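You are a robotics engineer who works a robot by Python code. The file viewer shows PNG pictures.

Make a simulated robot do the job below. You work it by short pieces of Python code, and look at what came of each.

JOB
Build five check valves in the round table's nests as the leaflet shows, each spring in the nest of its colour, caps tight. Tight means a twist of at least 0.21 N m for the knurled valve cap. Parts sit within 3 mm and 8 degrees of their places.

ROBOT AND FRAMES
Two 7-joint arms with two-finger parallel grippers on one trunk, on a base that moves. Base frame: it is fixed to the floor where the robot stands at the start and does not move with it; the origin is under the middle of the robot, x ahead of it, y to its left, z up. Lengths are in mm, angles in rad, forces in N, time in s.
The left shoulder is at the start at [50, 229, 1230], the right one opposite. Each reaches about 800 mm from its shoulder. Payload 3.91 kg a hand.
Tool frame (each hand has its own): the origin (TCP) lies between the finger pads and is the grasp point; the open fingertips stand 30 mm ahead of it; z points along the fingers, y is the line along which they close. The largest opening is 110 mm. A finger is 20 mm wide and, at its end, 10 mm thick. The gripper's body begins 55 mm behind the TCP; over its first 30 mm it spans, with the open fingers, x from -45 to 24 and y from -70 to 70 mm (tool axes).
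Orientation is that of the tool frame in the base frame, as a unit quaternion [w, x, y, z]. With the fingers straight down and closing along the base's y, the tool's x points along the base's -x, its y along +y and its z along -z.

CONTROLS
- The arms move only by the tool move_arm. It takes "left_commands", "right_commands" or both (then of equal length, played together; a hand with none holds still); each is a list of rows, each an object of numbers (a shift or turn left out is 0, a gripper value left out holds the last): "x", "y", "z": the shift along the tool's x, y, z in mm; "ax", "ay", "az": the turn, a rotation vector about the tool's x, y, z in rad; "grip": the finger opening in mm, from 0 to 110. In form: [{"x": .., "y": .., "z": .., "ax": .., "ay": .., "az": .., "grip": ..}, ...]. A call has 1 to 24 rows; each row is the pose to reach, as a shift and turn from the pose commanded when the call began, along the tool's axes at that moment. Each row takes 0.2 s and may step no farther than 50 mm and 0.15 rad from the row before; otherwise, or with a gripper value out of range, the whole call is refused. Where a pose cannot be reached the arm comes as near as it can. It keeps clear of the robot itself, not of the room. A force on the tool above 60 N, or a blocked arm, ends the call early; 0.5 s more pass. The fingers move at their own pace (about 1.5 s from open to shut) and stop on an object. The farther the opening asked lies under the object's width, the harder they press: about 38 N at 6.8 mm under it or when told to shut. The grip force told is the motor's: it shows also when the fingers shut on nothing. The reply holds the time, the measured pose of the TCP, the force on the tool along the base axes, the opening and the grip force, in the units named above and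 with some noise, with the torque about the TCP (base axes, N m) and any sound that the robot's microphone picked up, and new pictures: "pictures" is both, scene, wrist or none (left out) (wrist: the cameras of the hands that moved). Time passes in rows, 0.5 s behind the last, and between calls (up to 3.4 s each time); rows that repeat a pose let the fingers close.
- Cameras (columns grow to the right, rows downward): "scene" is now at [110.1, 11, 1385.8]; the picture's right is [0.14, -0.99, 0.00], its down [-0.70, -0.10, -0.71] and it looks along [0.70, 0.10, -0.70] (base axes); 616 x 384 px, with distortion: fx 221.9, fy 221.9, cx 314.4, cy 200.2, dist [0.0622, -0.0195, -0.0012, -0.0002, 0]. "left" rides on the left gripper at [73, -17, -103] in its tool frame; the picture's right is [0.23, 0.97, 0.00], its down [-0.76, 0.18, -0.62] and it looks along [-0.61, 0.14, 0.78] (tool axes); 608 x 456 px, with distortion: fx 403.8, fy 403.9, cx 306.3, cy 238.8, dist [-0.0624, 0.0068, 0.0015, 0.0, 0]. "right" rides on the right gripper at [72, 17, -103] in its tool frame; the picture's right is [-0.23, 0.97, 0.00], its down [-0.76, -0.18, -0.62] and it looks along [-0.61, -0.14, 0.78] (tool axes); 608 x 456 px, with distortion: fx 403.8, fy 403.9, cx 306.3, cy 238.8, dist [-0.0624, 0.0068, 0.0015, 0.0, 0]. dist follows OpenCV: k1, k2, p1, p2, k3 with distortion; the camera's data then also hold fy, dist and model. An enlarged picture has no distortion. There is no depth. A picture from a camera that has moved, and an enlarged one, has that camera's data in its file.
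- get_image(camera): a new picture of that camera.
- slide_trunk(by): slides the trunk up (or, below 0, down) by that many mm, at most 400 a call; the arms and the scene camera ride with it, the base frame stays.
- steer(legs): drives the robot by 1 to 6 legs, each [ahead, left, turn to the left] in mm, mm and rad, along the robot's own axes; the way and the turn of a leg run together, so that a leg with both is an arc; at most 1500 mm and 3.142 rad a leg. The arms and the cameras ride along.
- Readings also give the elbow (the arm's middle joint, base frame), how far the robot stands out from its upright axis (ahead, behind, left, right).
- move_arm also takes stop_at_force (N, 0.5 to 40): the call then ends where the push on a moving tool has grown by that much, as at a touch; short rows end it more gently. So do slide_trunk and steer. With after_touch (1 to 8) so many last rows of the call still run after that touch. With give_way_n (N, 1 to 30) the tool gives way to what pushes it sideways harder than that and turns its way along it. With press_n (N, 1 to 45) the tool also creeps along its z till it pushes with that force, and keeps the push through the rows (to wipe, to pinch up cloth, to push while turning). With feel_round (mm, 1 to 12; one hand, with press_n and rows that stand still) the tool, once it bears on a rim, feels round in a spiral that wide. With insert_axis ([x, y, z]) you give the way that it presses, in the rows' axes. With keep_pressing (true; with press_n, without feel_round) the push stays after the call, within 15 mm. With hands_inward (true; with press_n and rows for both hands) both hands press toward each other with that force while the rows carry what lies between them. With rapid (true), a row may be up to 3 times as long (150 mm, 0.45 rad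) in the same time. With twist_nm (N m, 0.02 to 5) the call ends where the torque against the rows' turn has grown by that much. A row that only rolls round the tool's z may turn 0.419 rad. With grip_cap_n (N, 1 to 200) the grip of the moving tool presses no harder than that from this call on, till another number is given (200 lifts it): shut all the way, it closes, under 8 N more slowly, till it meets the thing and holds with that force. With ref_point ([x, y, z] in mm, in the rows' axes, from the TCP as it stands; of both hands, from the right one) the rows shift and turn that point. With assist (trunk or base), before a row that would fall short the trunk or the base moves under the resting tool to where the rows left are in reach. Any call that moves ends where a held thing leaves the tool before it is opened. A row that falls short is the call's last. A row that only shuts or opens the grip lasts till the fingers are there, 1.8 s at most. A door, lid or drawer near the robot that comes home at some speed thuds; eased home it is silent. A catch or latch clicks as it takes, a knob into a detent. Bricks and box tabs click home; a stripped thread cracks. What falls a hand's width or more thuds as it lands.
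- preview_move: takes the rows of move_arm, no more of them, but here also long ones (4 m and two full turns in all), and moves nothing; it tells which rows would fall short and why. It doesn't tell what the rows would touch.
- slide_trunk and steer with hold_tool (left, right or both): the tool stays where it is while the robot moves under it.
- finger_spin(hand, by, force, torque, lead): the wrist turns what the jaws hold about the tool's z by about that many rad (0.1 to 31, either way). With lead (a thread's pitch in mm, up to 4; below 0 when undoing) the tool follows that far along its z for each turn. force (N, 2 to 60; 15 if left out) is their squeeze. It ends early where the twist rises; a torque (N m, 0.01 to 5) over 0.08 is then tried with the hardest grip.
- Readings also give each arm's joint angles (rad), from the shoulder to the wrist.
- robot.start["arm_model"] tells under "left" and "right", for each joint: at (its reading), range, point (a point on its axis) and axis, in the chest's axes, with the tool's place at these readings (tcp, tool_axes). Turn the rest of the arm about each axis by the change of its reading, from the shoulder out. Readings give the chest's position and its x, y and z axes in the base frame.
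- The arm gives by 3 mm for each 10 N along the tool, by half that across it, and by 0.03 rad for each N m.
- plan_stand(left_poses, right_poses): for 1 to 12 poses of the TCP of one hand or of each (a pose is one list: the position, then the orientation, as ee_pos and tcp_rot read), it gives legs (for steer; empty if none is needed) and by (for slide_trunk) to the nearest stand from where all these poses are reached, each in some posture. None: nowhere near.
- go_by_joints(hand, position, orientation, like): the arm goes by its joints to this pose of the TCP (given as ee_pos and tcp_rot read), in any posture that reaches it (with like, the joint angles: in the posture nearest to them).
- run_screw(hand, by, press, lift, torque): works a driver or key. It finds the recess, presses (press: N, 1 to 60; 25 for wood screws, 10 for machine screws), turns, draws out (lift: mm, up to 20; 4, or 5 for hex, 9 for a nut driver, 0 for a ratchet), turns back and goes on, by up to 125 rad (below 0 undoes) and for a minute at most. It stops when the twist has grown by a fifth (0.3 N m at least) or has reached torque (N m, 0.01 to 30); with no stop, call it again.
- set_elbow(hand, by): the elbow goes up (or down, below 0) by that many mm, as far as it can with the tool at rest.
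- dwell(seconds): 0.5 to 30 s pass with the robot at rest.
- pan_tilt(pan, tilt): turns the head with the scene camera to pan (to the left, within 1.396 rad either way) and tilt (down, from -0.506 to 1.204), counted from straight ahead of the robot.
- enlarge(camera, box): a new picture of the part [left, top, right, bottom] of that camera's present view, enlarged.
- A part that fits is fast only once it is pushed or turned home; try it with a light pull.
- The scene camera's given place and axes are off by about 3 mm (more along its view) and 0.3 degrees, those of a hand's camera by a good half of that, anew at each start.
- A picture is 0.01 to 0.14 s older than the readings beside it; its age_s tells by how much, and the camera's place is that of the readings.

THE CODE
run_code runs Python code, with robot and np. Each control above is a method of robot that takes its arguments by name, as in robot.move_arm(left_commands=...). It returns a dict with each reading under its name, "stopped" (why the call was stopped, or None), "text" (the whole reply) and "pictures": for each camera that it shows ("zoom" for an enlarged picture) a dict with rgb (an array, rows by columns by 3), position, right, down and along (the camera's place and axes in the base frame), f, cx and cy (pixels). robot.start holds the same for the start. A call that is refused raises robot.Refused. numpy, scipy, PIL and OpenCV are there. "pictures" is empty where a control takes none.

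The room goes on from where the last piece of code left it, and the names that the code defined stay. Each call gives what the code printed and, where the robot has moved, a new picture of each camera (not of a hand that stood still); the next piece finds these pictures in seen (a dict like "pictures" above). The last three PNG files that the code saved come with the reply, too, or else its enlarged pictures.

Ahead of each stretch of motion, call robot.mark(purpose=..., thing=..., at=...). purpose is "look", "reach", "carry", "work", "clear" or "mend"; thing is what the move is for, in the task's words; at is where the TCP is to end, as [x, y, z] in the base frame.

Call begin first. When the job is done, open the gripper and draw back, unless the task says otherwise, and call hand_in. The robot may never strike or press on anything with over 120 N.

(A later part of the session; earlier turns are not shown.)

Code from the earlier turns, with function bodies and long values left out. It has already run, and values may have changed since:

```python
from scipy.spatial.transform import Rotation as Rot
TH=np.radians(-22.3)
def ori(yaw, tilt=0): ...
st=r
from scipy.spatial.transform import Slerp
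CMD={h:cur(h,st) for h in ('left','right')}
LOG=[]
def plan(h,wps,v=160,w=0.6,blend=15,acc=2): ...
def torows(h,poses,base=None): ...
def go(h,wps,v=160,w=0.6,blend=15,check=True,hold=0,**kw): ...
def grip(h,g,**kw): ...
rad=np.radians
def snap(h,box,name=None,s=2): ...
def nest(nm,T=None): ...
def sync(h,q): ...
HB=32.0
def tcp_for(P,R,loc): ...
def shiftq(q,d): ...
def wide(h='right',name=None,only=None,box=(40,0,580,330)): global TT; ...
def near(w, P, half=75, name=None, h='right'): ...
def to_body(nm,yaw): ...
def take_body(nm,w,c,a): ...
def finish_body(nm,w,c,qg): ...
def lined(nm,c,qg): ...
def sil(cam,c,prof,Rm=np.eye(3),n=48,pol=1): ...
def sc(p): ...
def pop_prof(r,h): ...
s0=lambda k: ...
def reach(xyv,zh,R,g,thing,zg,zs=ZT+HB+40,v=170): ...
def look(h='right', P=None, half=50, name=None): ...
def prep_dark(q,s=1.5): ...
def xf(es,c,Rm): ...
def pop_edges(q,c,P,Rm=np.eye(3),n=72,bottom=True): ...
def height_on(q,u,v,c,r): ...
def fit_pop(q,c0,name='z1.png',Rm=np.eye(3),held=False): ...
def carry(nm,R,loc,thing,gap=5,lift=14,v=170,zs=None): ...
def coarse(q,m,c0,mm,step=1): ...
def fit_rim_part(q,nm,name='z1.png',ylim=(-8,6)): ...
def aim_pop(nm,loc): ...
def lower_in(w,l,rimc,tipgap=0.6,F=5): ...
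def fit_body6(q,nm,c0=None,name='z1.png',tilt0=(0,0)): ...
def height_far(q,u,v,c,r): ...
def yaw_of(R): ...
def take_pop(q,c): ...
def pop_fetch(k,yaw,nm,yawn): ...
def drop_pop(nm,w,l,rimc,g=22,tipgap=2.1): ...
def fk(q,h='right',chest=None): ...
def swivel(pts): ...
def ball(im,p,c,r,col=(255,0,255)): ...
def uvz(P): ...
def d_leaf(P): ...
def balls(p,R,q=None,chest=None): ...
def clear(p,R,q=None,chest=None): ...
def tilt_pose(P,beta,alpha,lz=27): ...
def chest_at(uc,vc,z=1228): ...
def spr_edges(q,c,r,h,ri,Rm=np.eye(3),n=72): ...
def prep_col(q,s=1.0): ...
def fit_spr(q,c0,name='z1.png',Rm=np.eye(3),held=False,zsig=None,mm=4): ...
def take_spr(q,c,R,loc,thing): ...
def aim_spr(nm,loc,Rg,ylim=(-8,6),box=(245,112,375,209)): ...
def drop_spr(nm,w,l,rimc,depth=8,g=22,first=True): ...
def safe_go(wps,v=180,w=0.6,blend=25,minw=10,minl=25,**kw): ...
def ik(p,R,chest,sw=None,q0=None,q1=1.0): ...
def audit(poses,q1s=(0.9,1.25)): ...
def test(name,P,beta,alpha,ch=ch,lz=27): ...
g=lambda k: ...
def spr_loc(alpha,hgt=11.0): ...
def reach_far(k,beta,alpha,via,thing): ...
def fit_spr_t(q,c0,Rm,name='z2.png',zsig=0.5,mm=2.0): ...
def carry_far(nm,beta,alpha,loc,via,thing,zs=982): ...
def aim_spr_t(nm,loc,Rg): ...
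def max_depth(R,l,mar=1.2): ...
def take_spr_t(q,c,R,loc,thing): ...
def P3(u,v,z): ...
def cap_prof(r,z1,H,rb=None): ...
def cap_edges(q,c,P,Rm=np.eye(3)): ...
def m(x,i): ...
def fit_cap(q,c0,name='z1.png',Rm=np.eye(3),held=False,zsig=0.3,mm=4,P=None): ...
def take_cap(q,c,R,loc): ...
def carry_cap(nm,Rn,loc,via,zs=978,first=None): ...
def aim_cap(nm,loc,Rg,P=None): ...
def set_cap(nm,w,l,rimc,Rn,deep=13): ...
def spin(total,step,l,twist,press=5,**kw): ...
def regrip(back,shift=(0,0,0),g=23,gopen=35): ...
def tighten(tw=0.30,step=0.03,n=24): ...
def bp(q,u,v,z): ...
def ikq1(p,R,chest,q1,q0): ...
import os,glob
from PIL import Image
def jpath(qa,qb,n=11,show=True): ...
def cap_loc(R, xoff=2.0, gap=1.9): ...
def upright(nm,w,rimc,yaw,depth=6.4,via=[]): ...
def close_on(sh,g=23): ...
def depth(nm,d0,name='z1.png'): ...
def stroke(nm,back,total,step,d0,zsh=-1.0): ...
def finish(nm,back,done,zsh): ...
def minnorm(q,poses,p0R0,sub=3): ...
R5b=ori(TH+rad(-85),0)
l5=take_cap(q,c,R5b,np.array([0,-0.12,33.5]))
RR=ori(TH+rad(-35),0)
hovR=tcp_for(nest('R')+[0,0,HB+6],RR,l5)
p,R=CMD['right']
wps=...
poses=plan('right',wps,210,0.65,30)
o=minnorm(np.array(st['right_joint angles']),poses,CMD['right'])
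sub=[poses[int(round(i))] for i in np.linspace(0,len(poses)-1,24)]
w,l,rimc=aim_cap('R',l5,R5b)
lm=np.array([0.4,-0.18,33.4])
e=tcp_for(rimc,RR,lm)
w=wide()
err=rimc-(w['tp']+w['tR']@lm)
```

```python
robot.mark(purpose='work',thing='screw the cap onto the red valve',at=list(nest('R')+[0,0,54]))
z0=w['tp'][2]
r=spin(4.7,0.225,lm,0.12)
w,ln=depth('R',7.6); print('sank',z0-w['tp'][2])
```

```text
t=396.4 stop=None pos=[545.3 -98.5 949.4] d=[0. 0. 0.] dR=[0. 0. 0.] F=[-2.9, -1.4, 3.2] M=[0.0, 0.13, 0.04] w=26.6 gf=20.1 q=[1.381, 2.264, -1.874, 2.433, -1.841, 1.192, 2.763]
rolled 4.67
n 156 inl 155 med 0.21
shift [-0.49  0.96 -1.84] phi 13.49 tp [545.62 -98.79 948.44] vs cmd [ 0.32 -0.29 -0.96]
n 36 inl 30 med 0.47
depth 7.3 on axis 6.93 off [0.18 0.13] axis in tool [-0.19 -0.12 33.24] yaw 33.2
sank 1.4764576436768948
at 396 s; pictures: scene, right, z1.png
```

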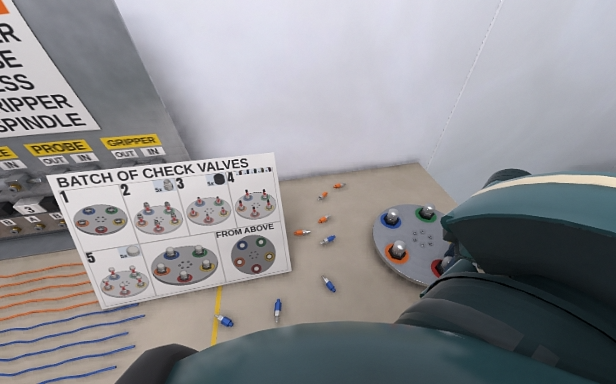

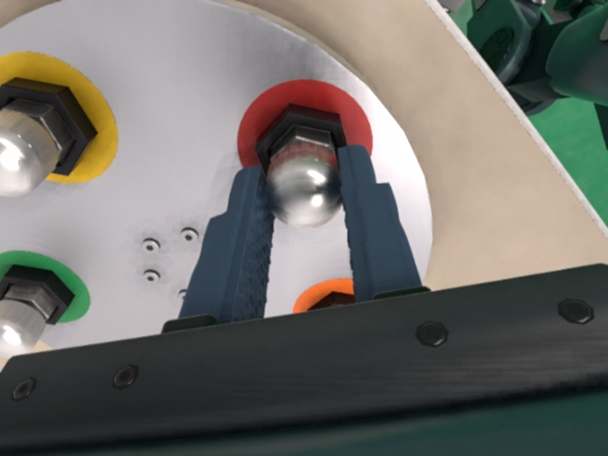

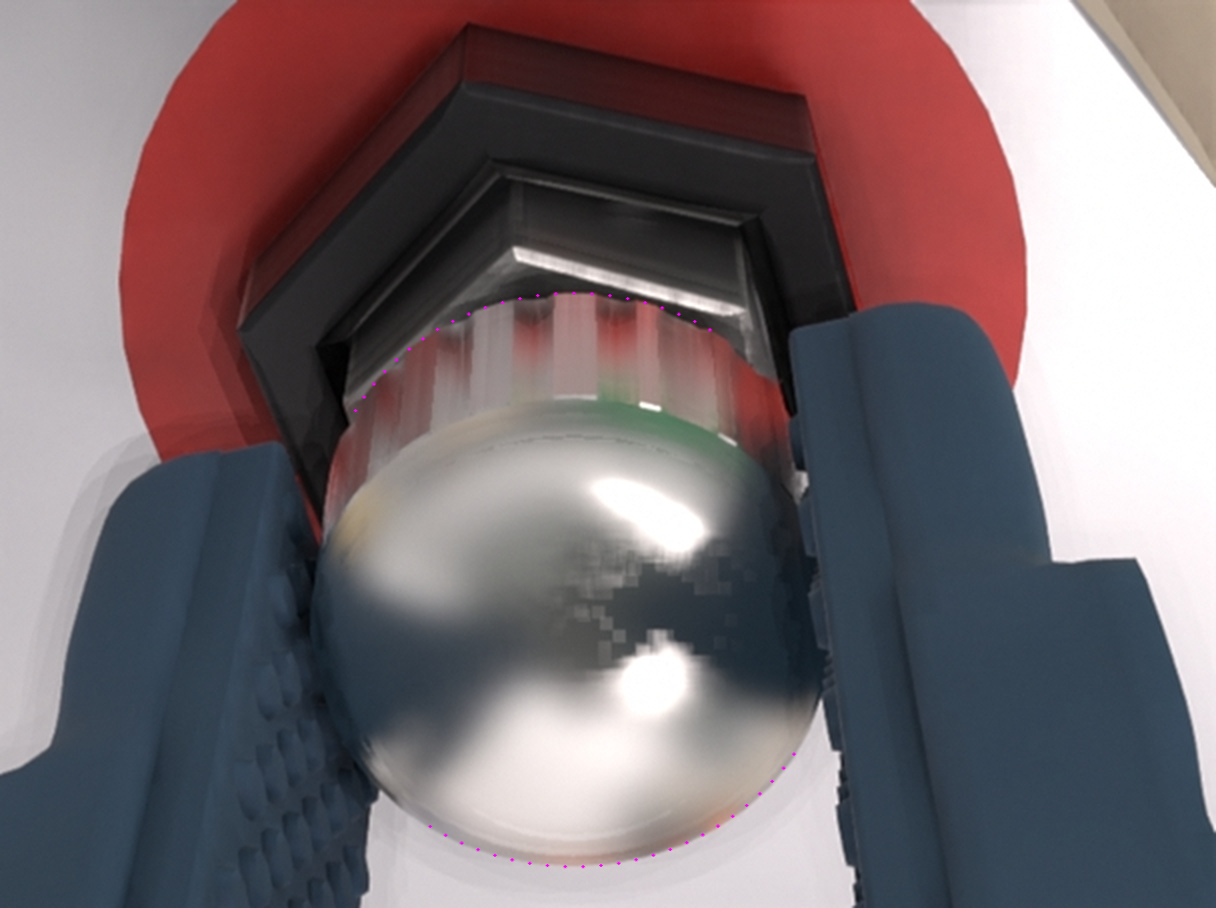

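```python
r=stroke('R',5.35,5.35,0.30,7.6,zsh=-1.2)
if not r['stopped']: r=stroke('R',5.35,5.35,0.30,8.9,zsh=-0.3*max(st['right_ft_force'][2],3))
w,ln=depth('R',10.2)
```

```text
t=400.7 stop=None pos=[546.9 -97.8 948.5] d=[0. 0. 0.] dR=[0. 0. 0.] F=[0.0, -0.9, -0.6] M=[-0.02, 0.01, -0.02] w=34.8 gf=0.1 q=[0.826, 2.211, -1.576, 2.435, -1.775, 0.843, -2.498]
n 178 inl 171 med 0.15
shift [-0.49 -0.69 -0.72] phi 13.61 tp [546.62 -98.14 948.28] vs cmd [-0.28 -0.34 -0.22]
axis in tool [ 0.65 -1.18 33.07]
t=401.6 stop=None pos=[545.7 -99.  948.2] d=[0. 0. 0.] dR=[0. 0. 0.] F=[1.9, -1.0, 0.6] M=[-0.04, -0.1, 0.04] w=27.4 gf=22.2 q=[0.826, 2.215, -1.58, 2.433, -1.775, 0.838, -2.503]
t=405.7 stop=None pos=[546.3 -98.8 947.1] d=[0. 0. 0.] dR=[0. 0. 0.] F=[0.7, -0.5, 4.5] M=[-0.02, -0.02, 0.02] w=27.4 gf=22.1 q=[1.141, 2.227, -1.756, 2.433, -1.815, 1.031, 2.808]
rolled 5.31
t=409.7 stop=None pos=[546.1 -98.6 947.3] d=[0. 0. 0.] dR=[0. 0. 0.] F=[-0.2, -0.4, -0.1] M=[-0.02, 0.03, 0.01] w=35.1 gf=0.1 q=[0.609, 2.213, -1.464, 2.435, -1.77, 0.71, -2.449]
n 179 inl 167 med 0.17
shift [-0.25  0.72 -0.31] phi 13.58 tp [545.9  -98.06 947.16] vs cmd [-0.2   0.54 -0.14]
axis in tool [-0.09 -0.83 33.26]
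t=410.4 stop=None pos=[546.  -98.9 947.4] d=[0. 0. 0.] dR=[0. 0. 0.] F=[-0.2, -0.7, -1.0] M=[0.0, 0.01, -0.04] w=27.4 gf=22.3 q=[0.609, 2.213, -1.464, 2.433, -1.77, 0.71, -2.45]
t=414.5 stop=None pos=[546.2 -98.6 945.9] d=[0. 0. 0.] dR=[0. 0. 0.] F=[0.3, -0.1, 3.0] M=[0.01, 0.04, -0.04] w=27.3 gf=22.6 q=[1.014, 2.213, -1.695, 2.431, -1.81, 0.948, 2.836]
rolled 5.29
n 154 inl 152 med 0.18
shift [-0.07 -0.58  0.05] phi 13.56 tp [545.49 -98.69 945.82] vs cmd [-0.71 -0.09 -0.08]
n 38 inl 26 med 0.54
depth 9.78 on axis 9.45 off [0.08 0.32] axis in tool [-0.06 -0.15 33.22] yaw 33.2
at 415 s; pictures: scene, z1.png
```

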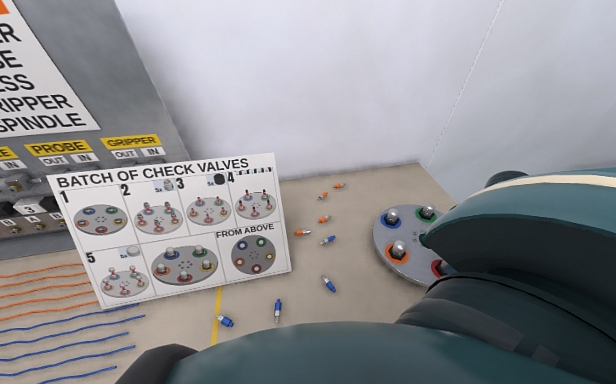

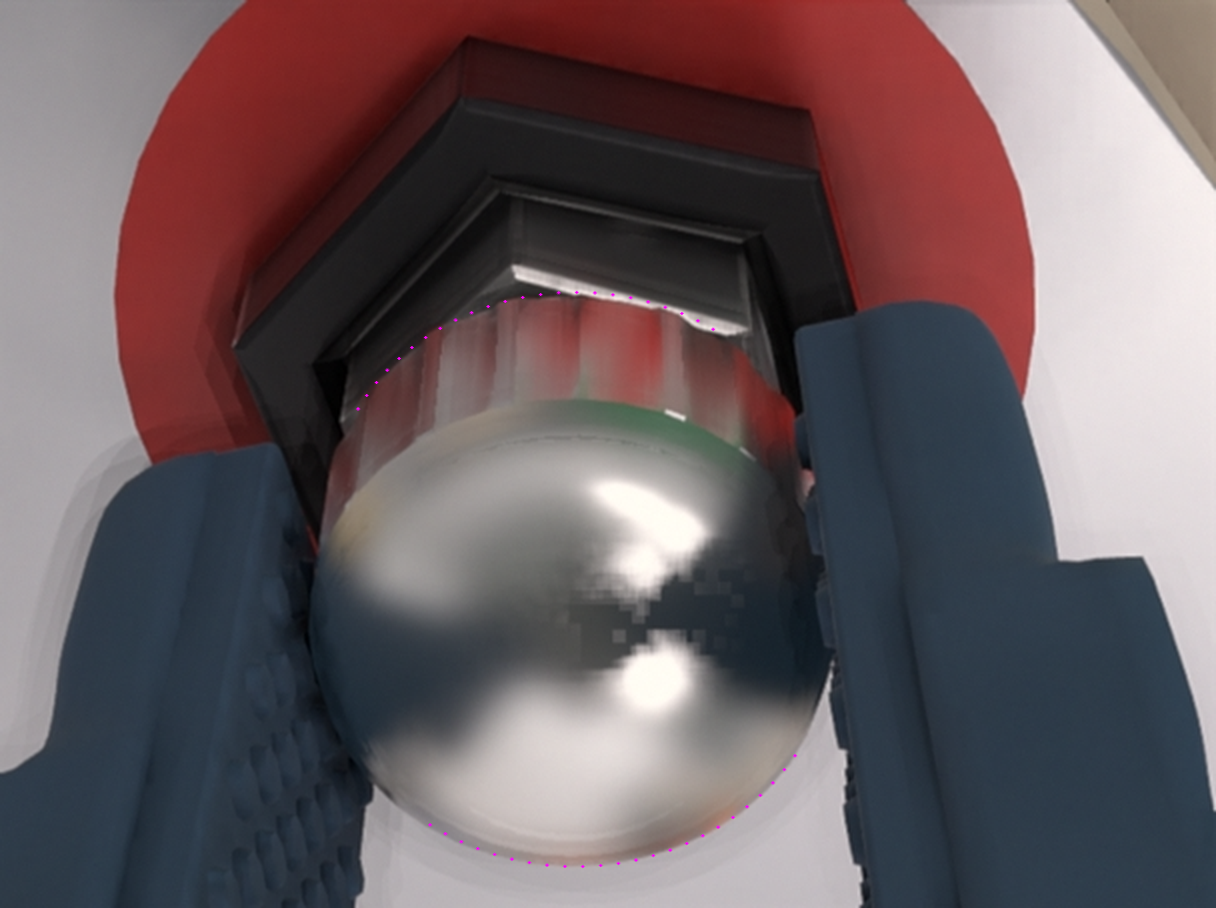

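```python
r=finish('R',4.6,15.4,-1.0)
w,ln=depth('R',11.0)
```

```text
t=418.0 stop=None pos=[546.7 -99.7 945.7] d=[0. 0. 0.] dR=[0. 0. 0.] F=[-0.5, -0.1, -0.2] M=[-0.02, 0.0, 0.0] w=35.4 gf=0.0 q=[0.515, 2.215, -1.412, 2.429, -1.77, 0.654, -1.682]
n 136 inl 132 med 0.15
shift [0.6  0.45 0.16] phi 13.68 tp [546.82 -98.53 945.66] vs cmd [ 0.12  1.17 -0.04]
axis in tool [ 0.1  -1.17 33.06]
t=419.0 stop=None pos=[545.6 -97.8 945.8] d=[0. 0. 0.] dR=[0. 0. 0.] F=[0.2, 0.2, 0.1] M=[0.01, 0.03, 0.01] w=27.1 gf=22.0 q=[0.517, 2.218, -1.419, 2.431, -1.77, 0.651, -1.677]
t=422.3 stop=None pos=[ 544.7 -100.5  944.9] d=[0. 0. 0.] dR=[0. 0. 0.] F=[0.1, 0.1, 2.9] M=[-0.03, 0.02, 0.03] w=27.1 gf=21.9 q=[0.829, 2.204, -1.597, 2.431, -1.798, 0.831, 1.717]
rolled 3.39
t=426.9 stop=stopped in row 16 (right hand): the torque grew by the amount asked; the commanded pose is now the measured one pos=[545.2 -98.5 944. ] d=[0. 0. 0.] dR=[0. 0. 0.] F=[1.2, -0.2, 0.3] M=[0.02, -0.04, 0.01] w=26.5 gf=20.2 q=[0.899, 2.201, -1.637, 2.431, -1.813, 0.876, 2.314]
turned 0.602 M0 0.03 []
n 130 inl 124 med 0.17
shift [-0.45 -1.37 -1.37] phi 13.57 tp [545.46 -98.67 944.07] vs cmd [ 0.26 -0.17  0.07]
n 34 inl 34 med 0.36
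depth 11.25 on axis 10.35 off [0.09 0.59] axis in tool [ 0.04 -0.21 32.27] yaw 64.9
at 427 s; pictures: scene, right, z1.png
```

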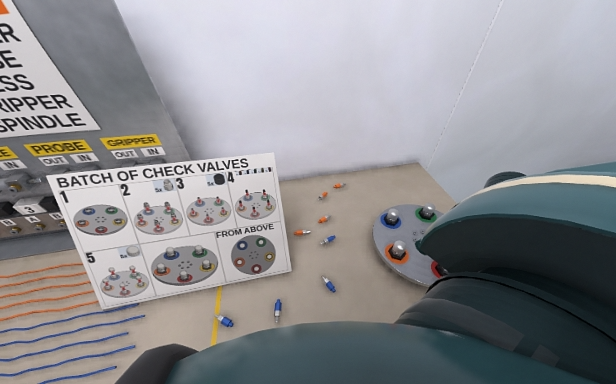

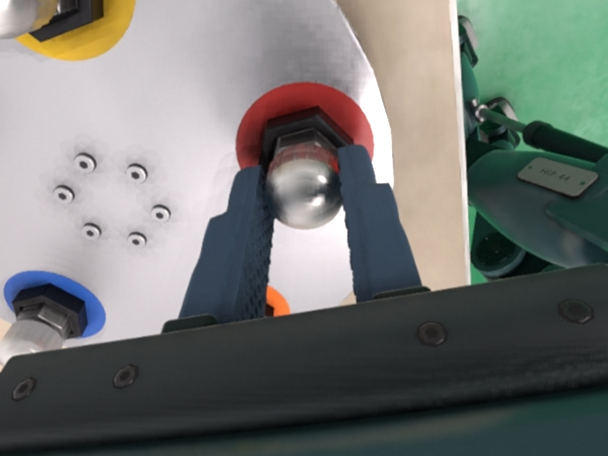

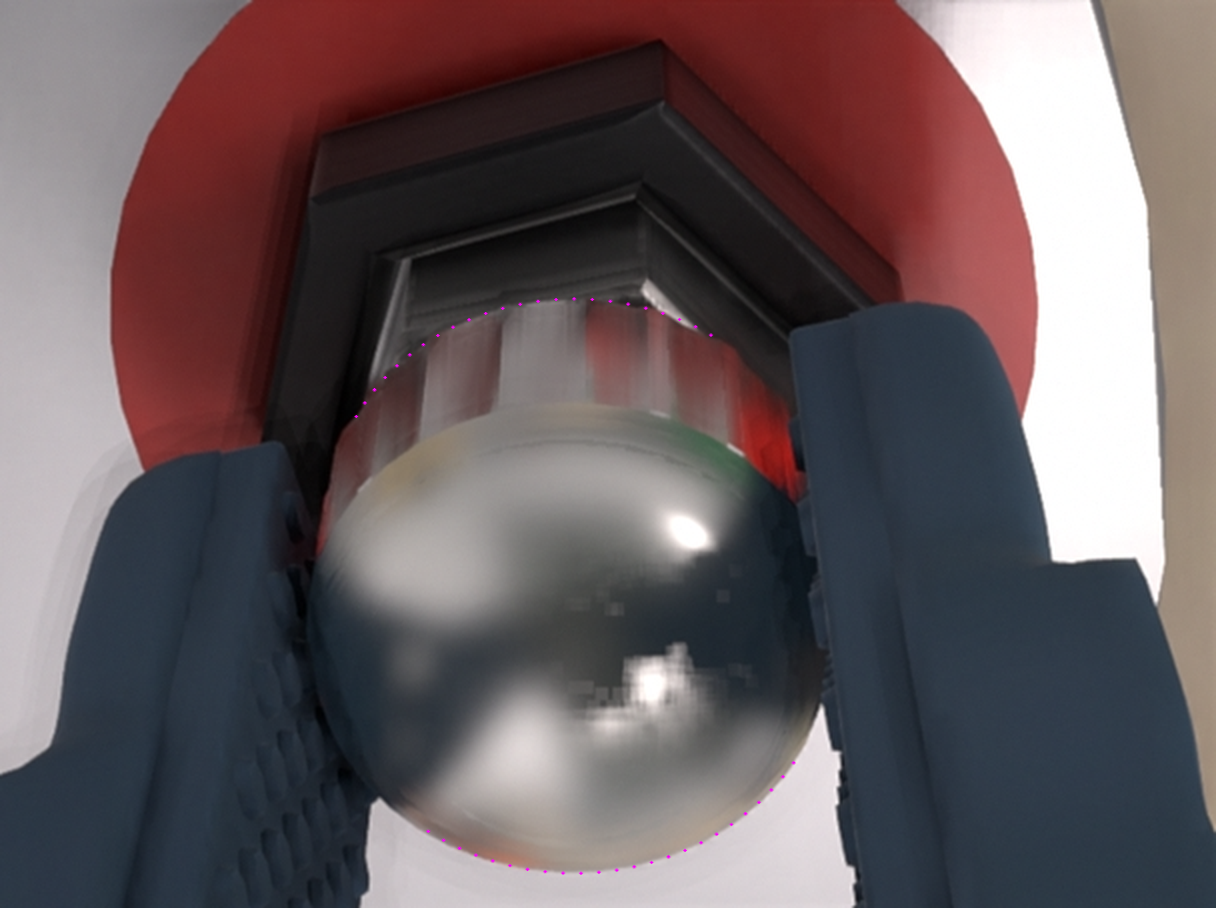

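```python
sync('right',w); p,R=CMD['right']; Rv=ori(yaw_of(R),0); end=np.array([590.,-228,1105])
robot.mark(purpose='clear',thing='finished check valves',at=list(end))
r=grip('right',42); CMD['right']=(p,R)
r=go('right',[(p+[0,-3,42],Rv,42,90),(end,Rv,110)],v=170,blend=20,hold=0)
w=wide(name='z1.png',box=(100,0,500,300))
snap('scene',(340,170,480,300),'z2.png'); snap('scene',(40,140,300,320),'z3.png');
```

```text
t=427.6 stop=None pos=[545.2 -98.5 944. ] d=[-0.26  0.17 -0.07] dR=[-0.23  1.5  -1.32] F=[0.1, 0.5, -0.8] M=[0.0, -0.01, 0.0] w=41.4 gf=0.0 q=[0.899, 2.201, -1.637, 2.433, -1.813, 0.876, 2.316]
t=429.8 stop=None pos=[ 589.9 -228.4 1106. ] d=[-0.1 -0.4  1. ] dR=[0.   0.   1.44] F=[0.9, 0.8, -0.5] M=[-0.02, 0.03, 0.0] w=110.0 gf=0.0 q=[0.918, 2.278, -1.103, 1.95, -1.21, 1.372, 1.744]
n 350 inl 337 med 0.1
shift [ 1.52 -0.17  0.11] phi 13.54 tp [ 590.31 -228.54 1105.41] vs cmd [ 0.31 -0.54  0.41]
at 430 s; pictures: scene, right, z1.png, z2.png, z3.png
```

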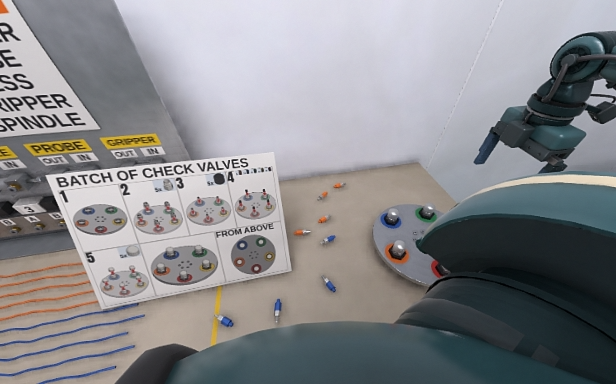

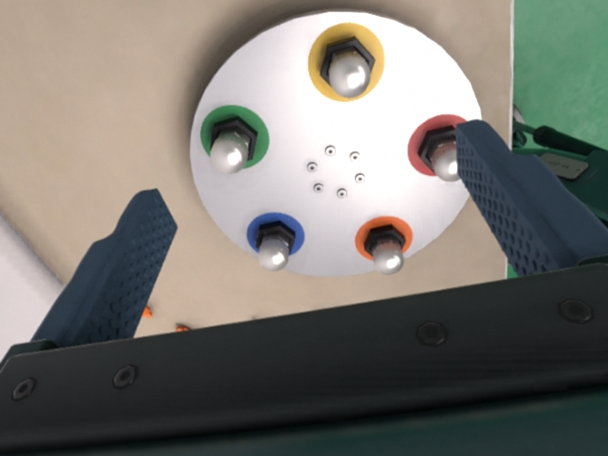

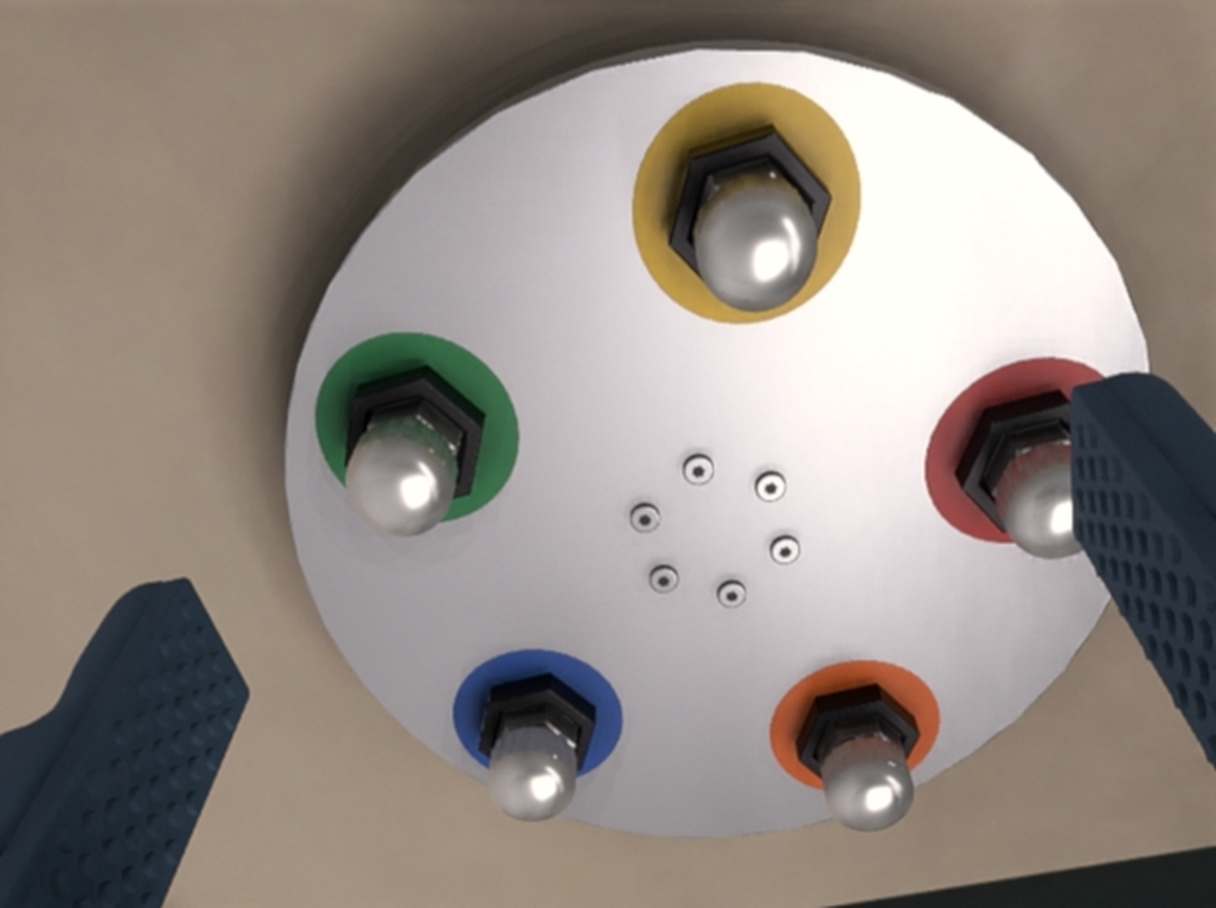

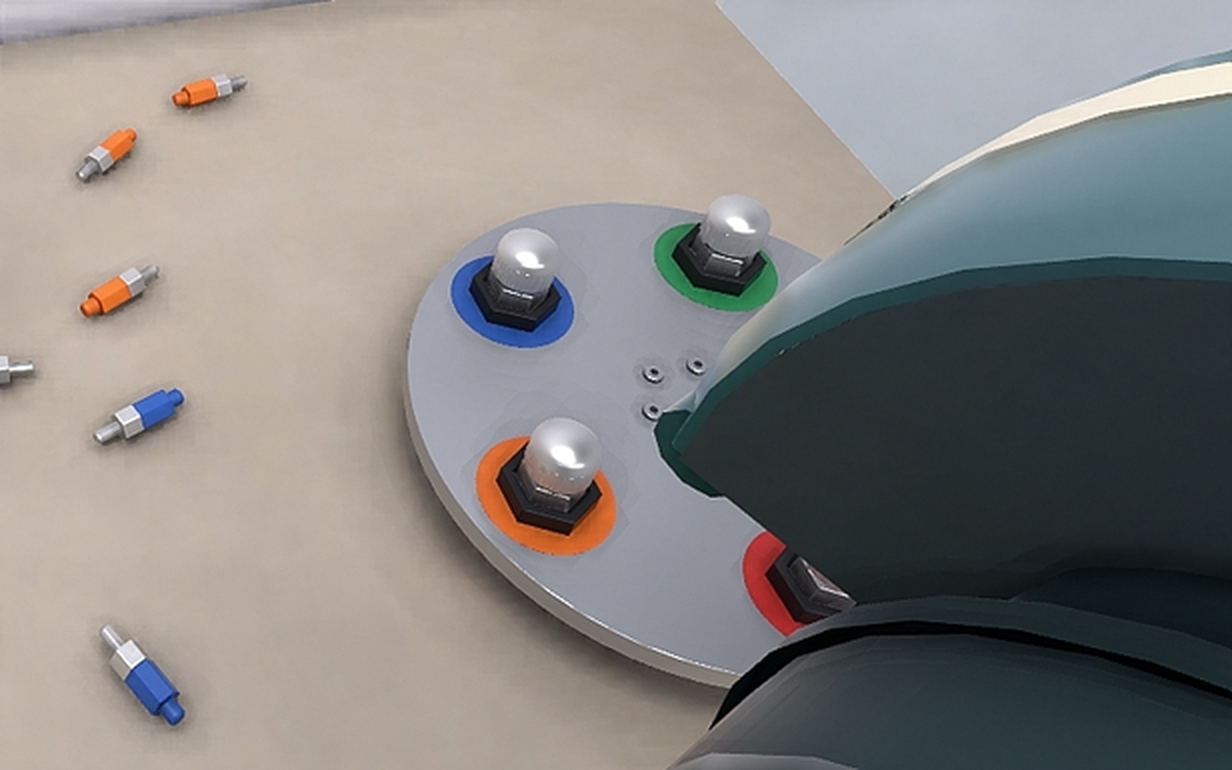

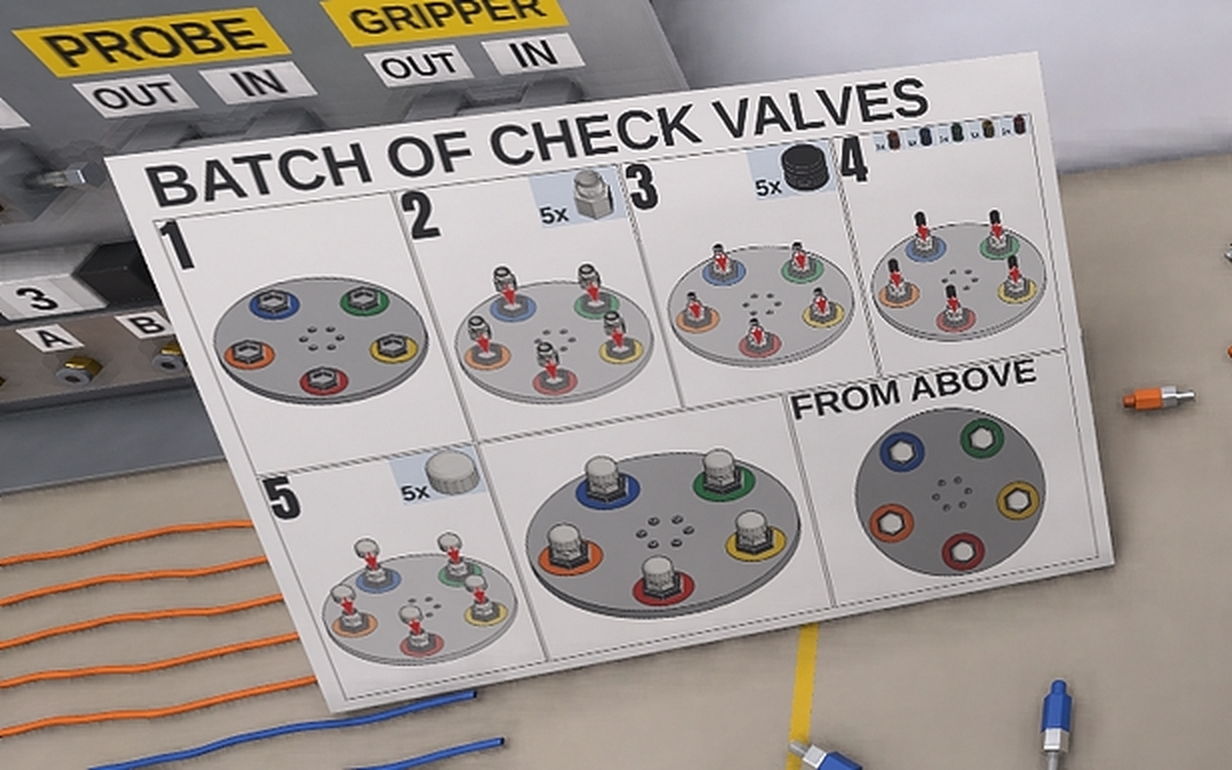

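```python
tiles=[]
for nm in 'BORYG':
    n=nest(nm); c0=n+[0,0,HB-11]; q=near(w,n+[0,0,25],half=42)
    c=fit_cap(q,c0,'z4.png',held=False,zsig=0.5,mm=1.0); print(nm,(c-c0).round(2))
    tiles.append(Image.open('z4.png').resize((405,303)))
W=Image.new('RGB',(1215,606))
for i,t_ in enumerate(tiles): W.paste(t_,((i%3)*405,(i//3)*303))
W.save('z1.png'); os.remove('z4.png')
print([l_ for h_,r_ in LOG for l_ in r_['text'].split('\n') if any(k in l_.lower() for k in ('sound','crack','thud','heard'))])
```

```text
n 86 inl 71 med 0.45
B [ 0.89  1.16 -0.65]
n 84 inl 74 med 0.35
O [ 0.47  1.47 -0.63]
n 68 inl 53 med 0.43
R [-0.15  0.86 -0.01]
n 78 inl 70 med 0.33
Y [ 0.06  0.41 -0.21]
n 87 inl 72 med 0.31
G [ 0.54  0.5  -0.27]
[]
at 430 s; pictures: z1.png
```

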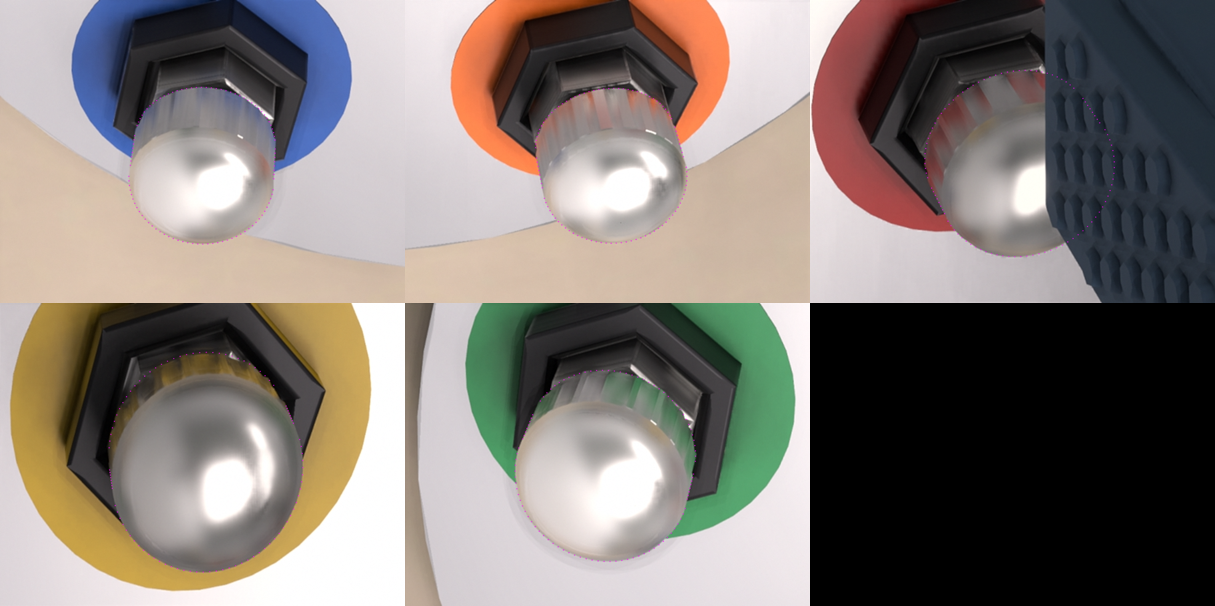

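Request:
hand_in()

```text
Handed in.
```

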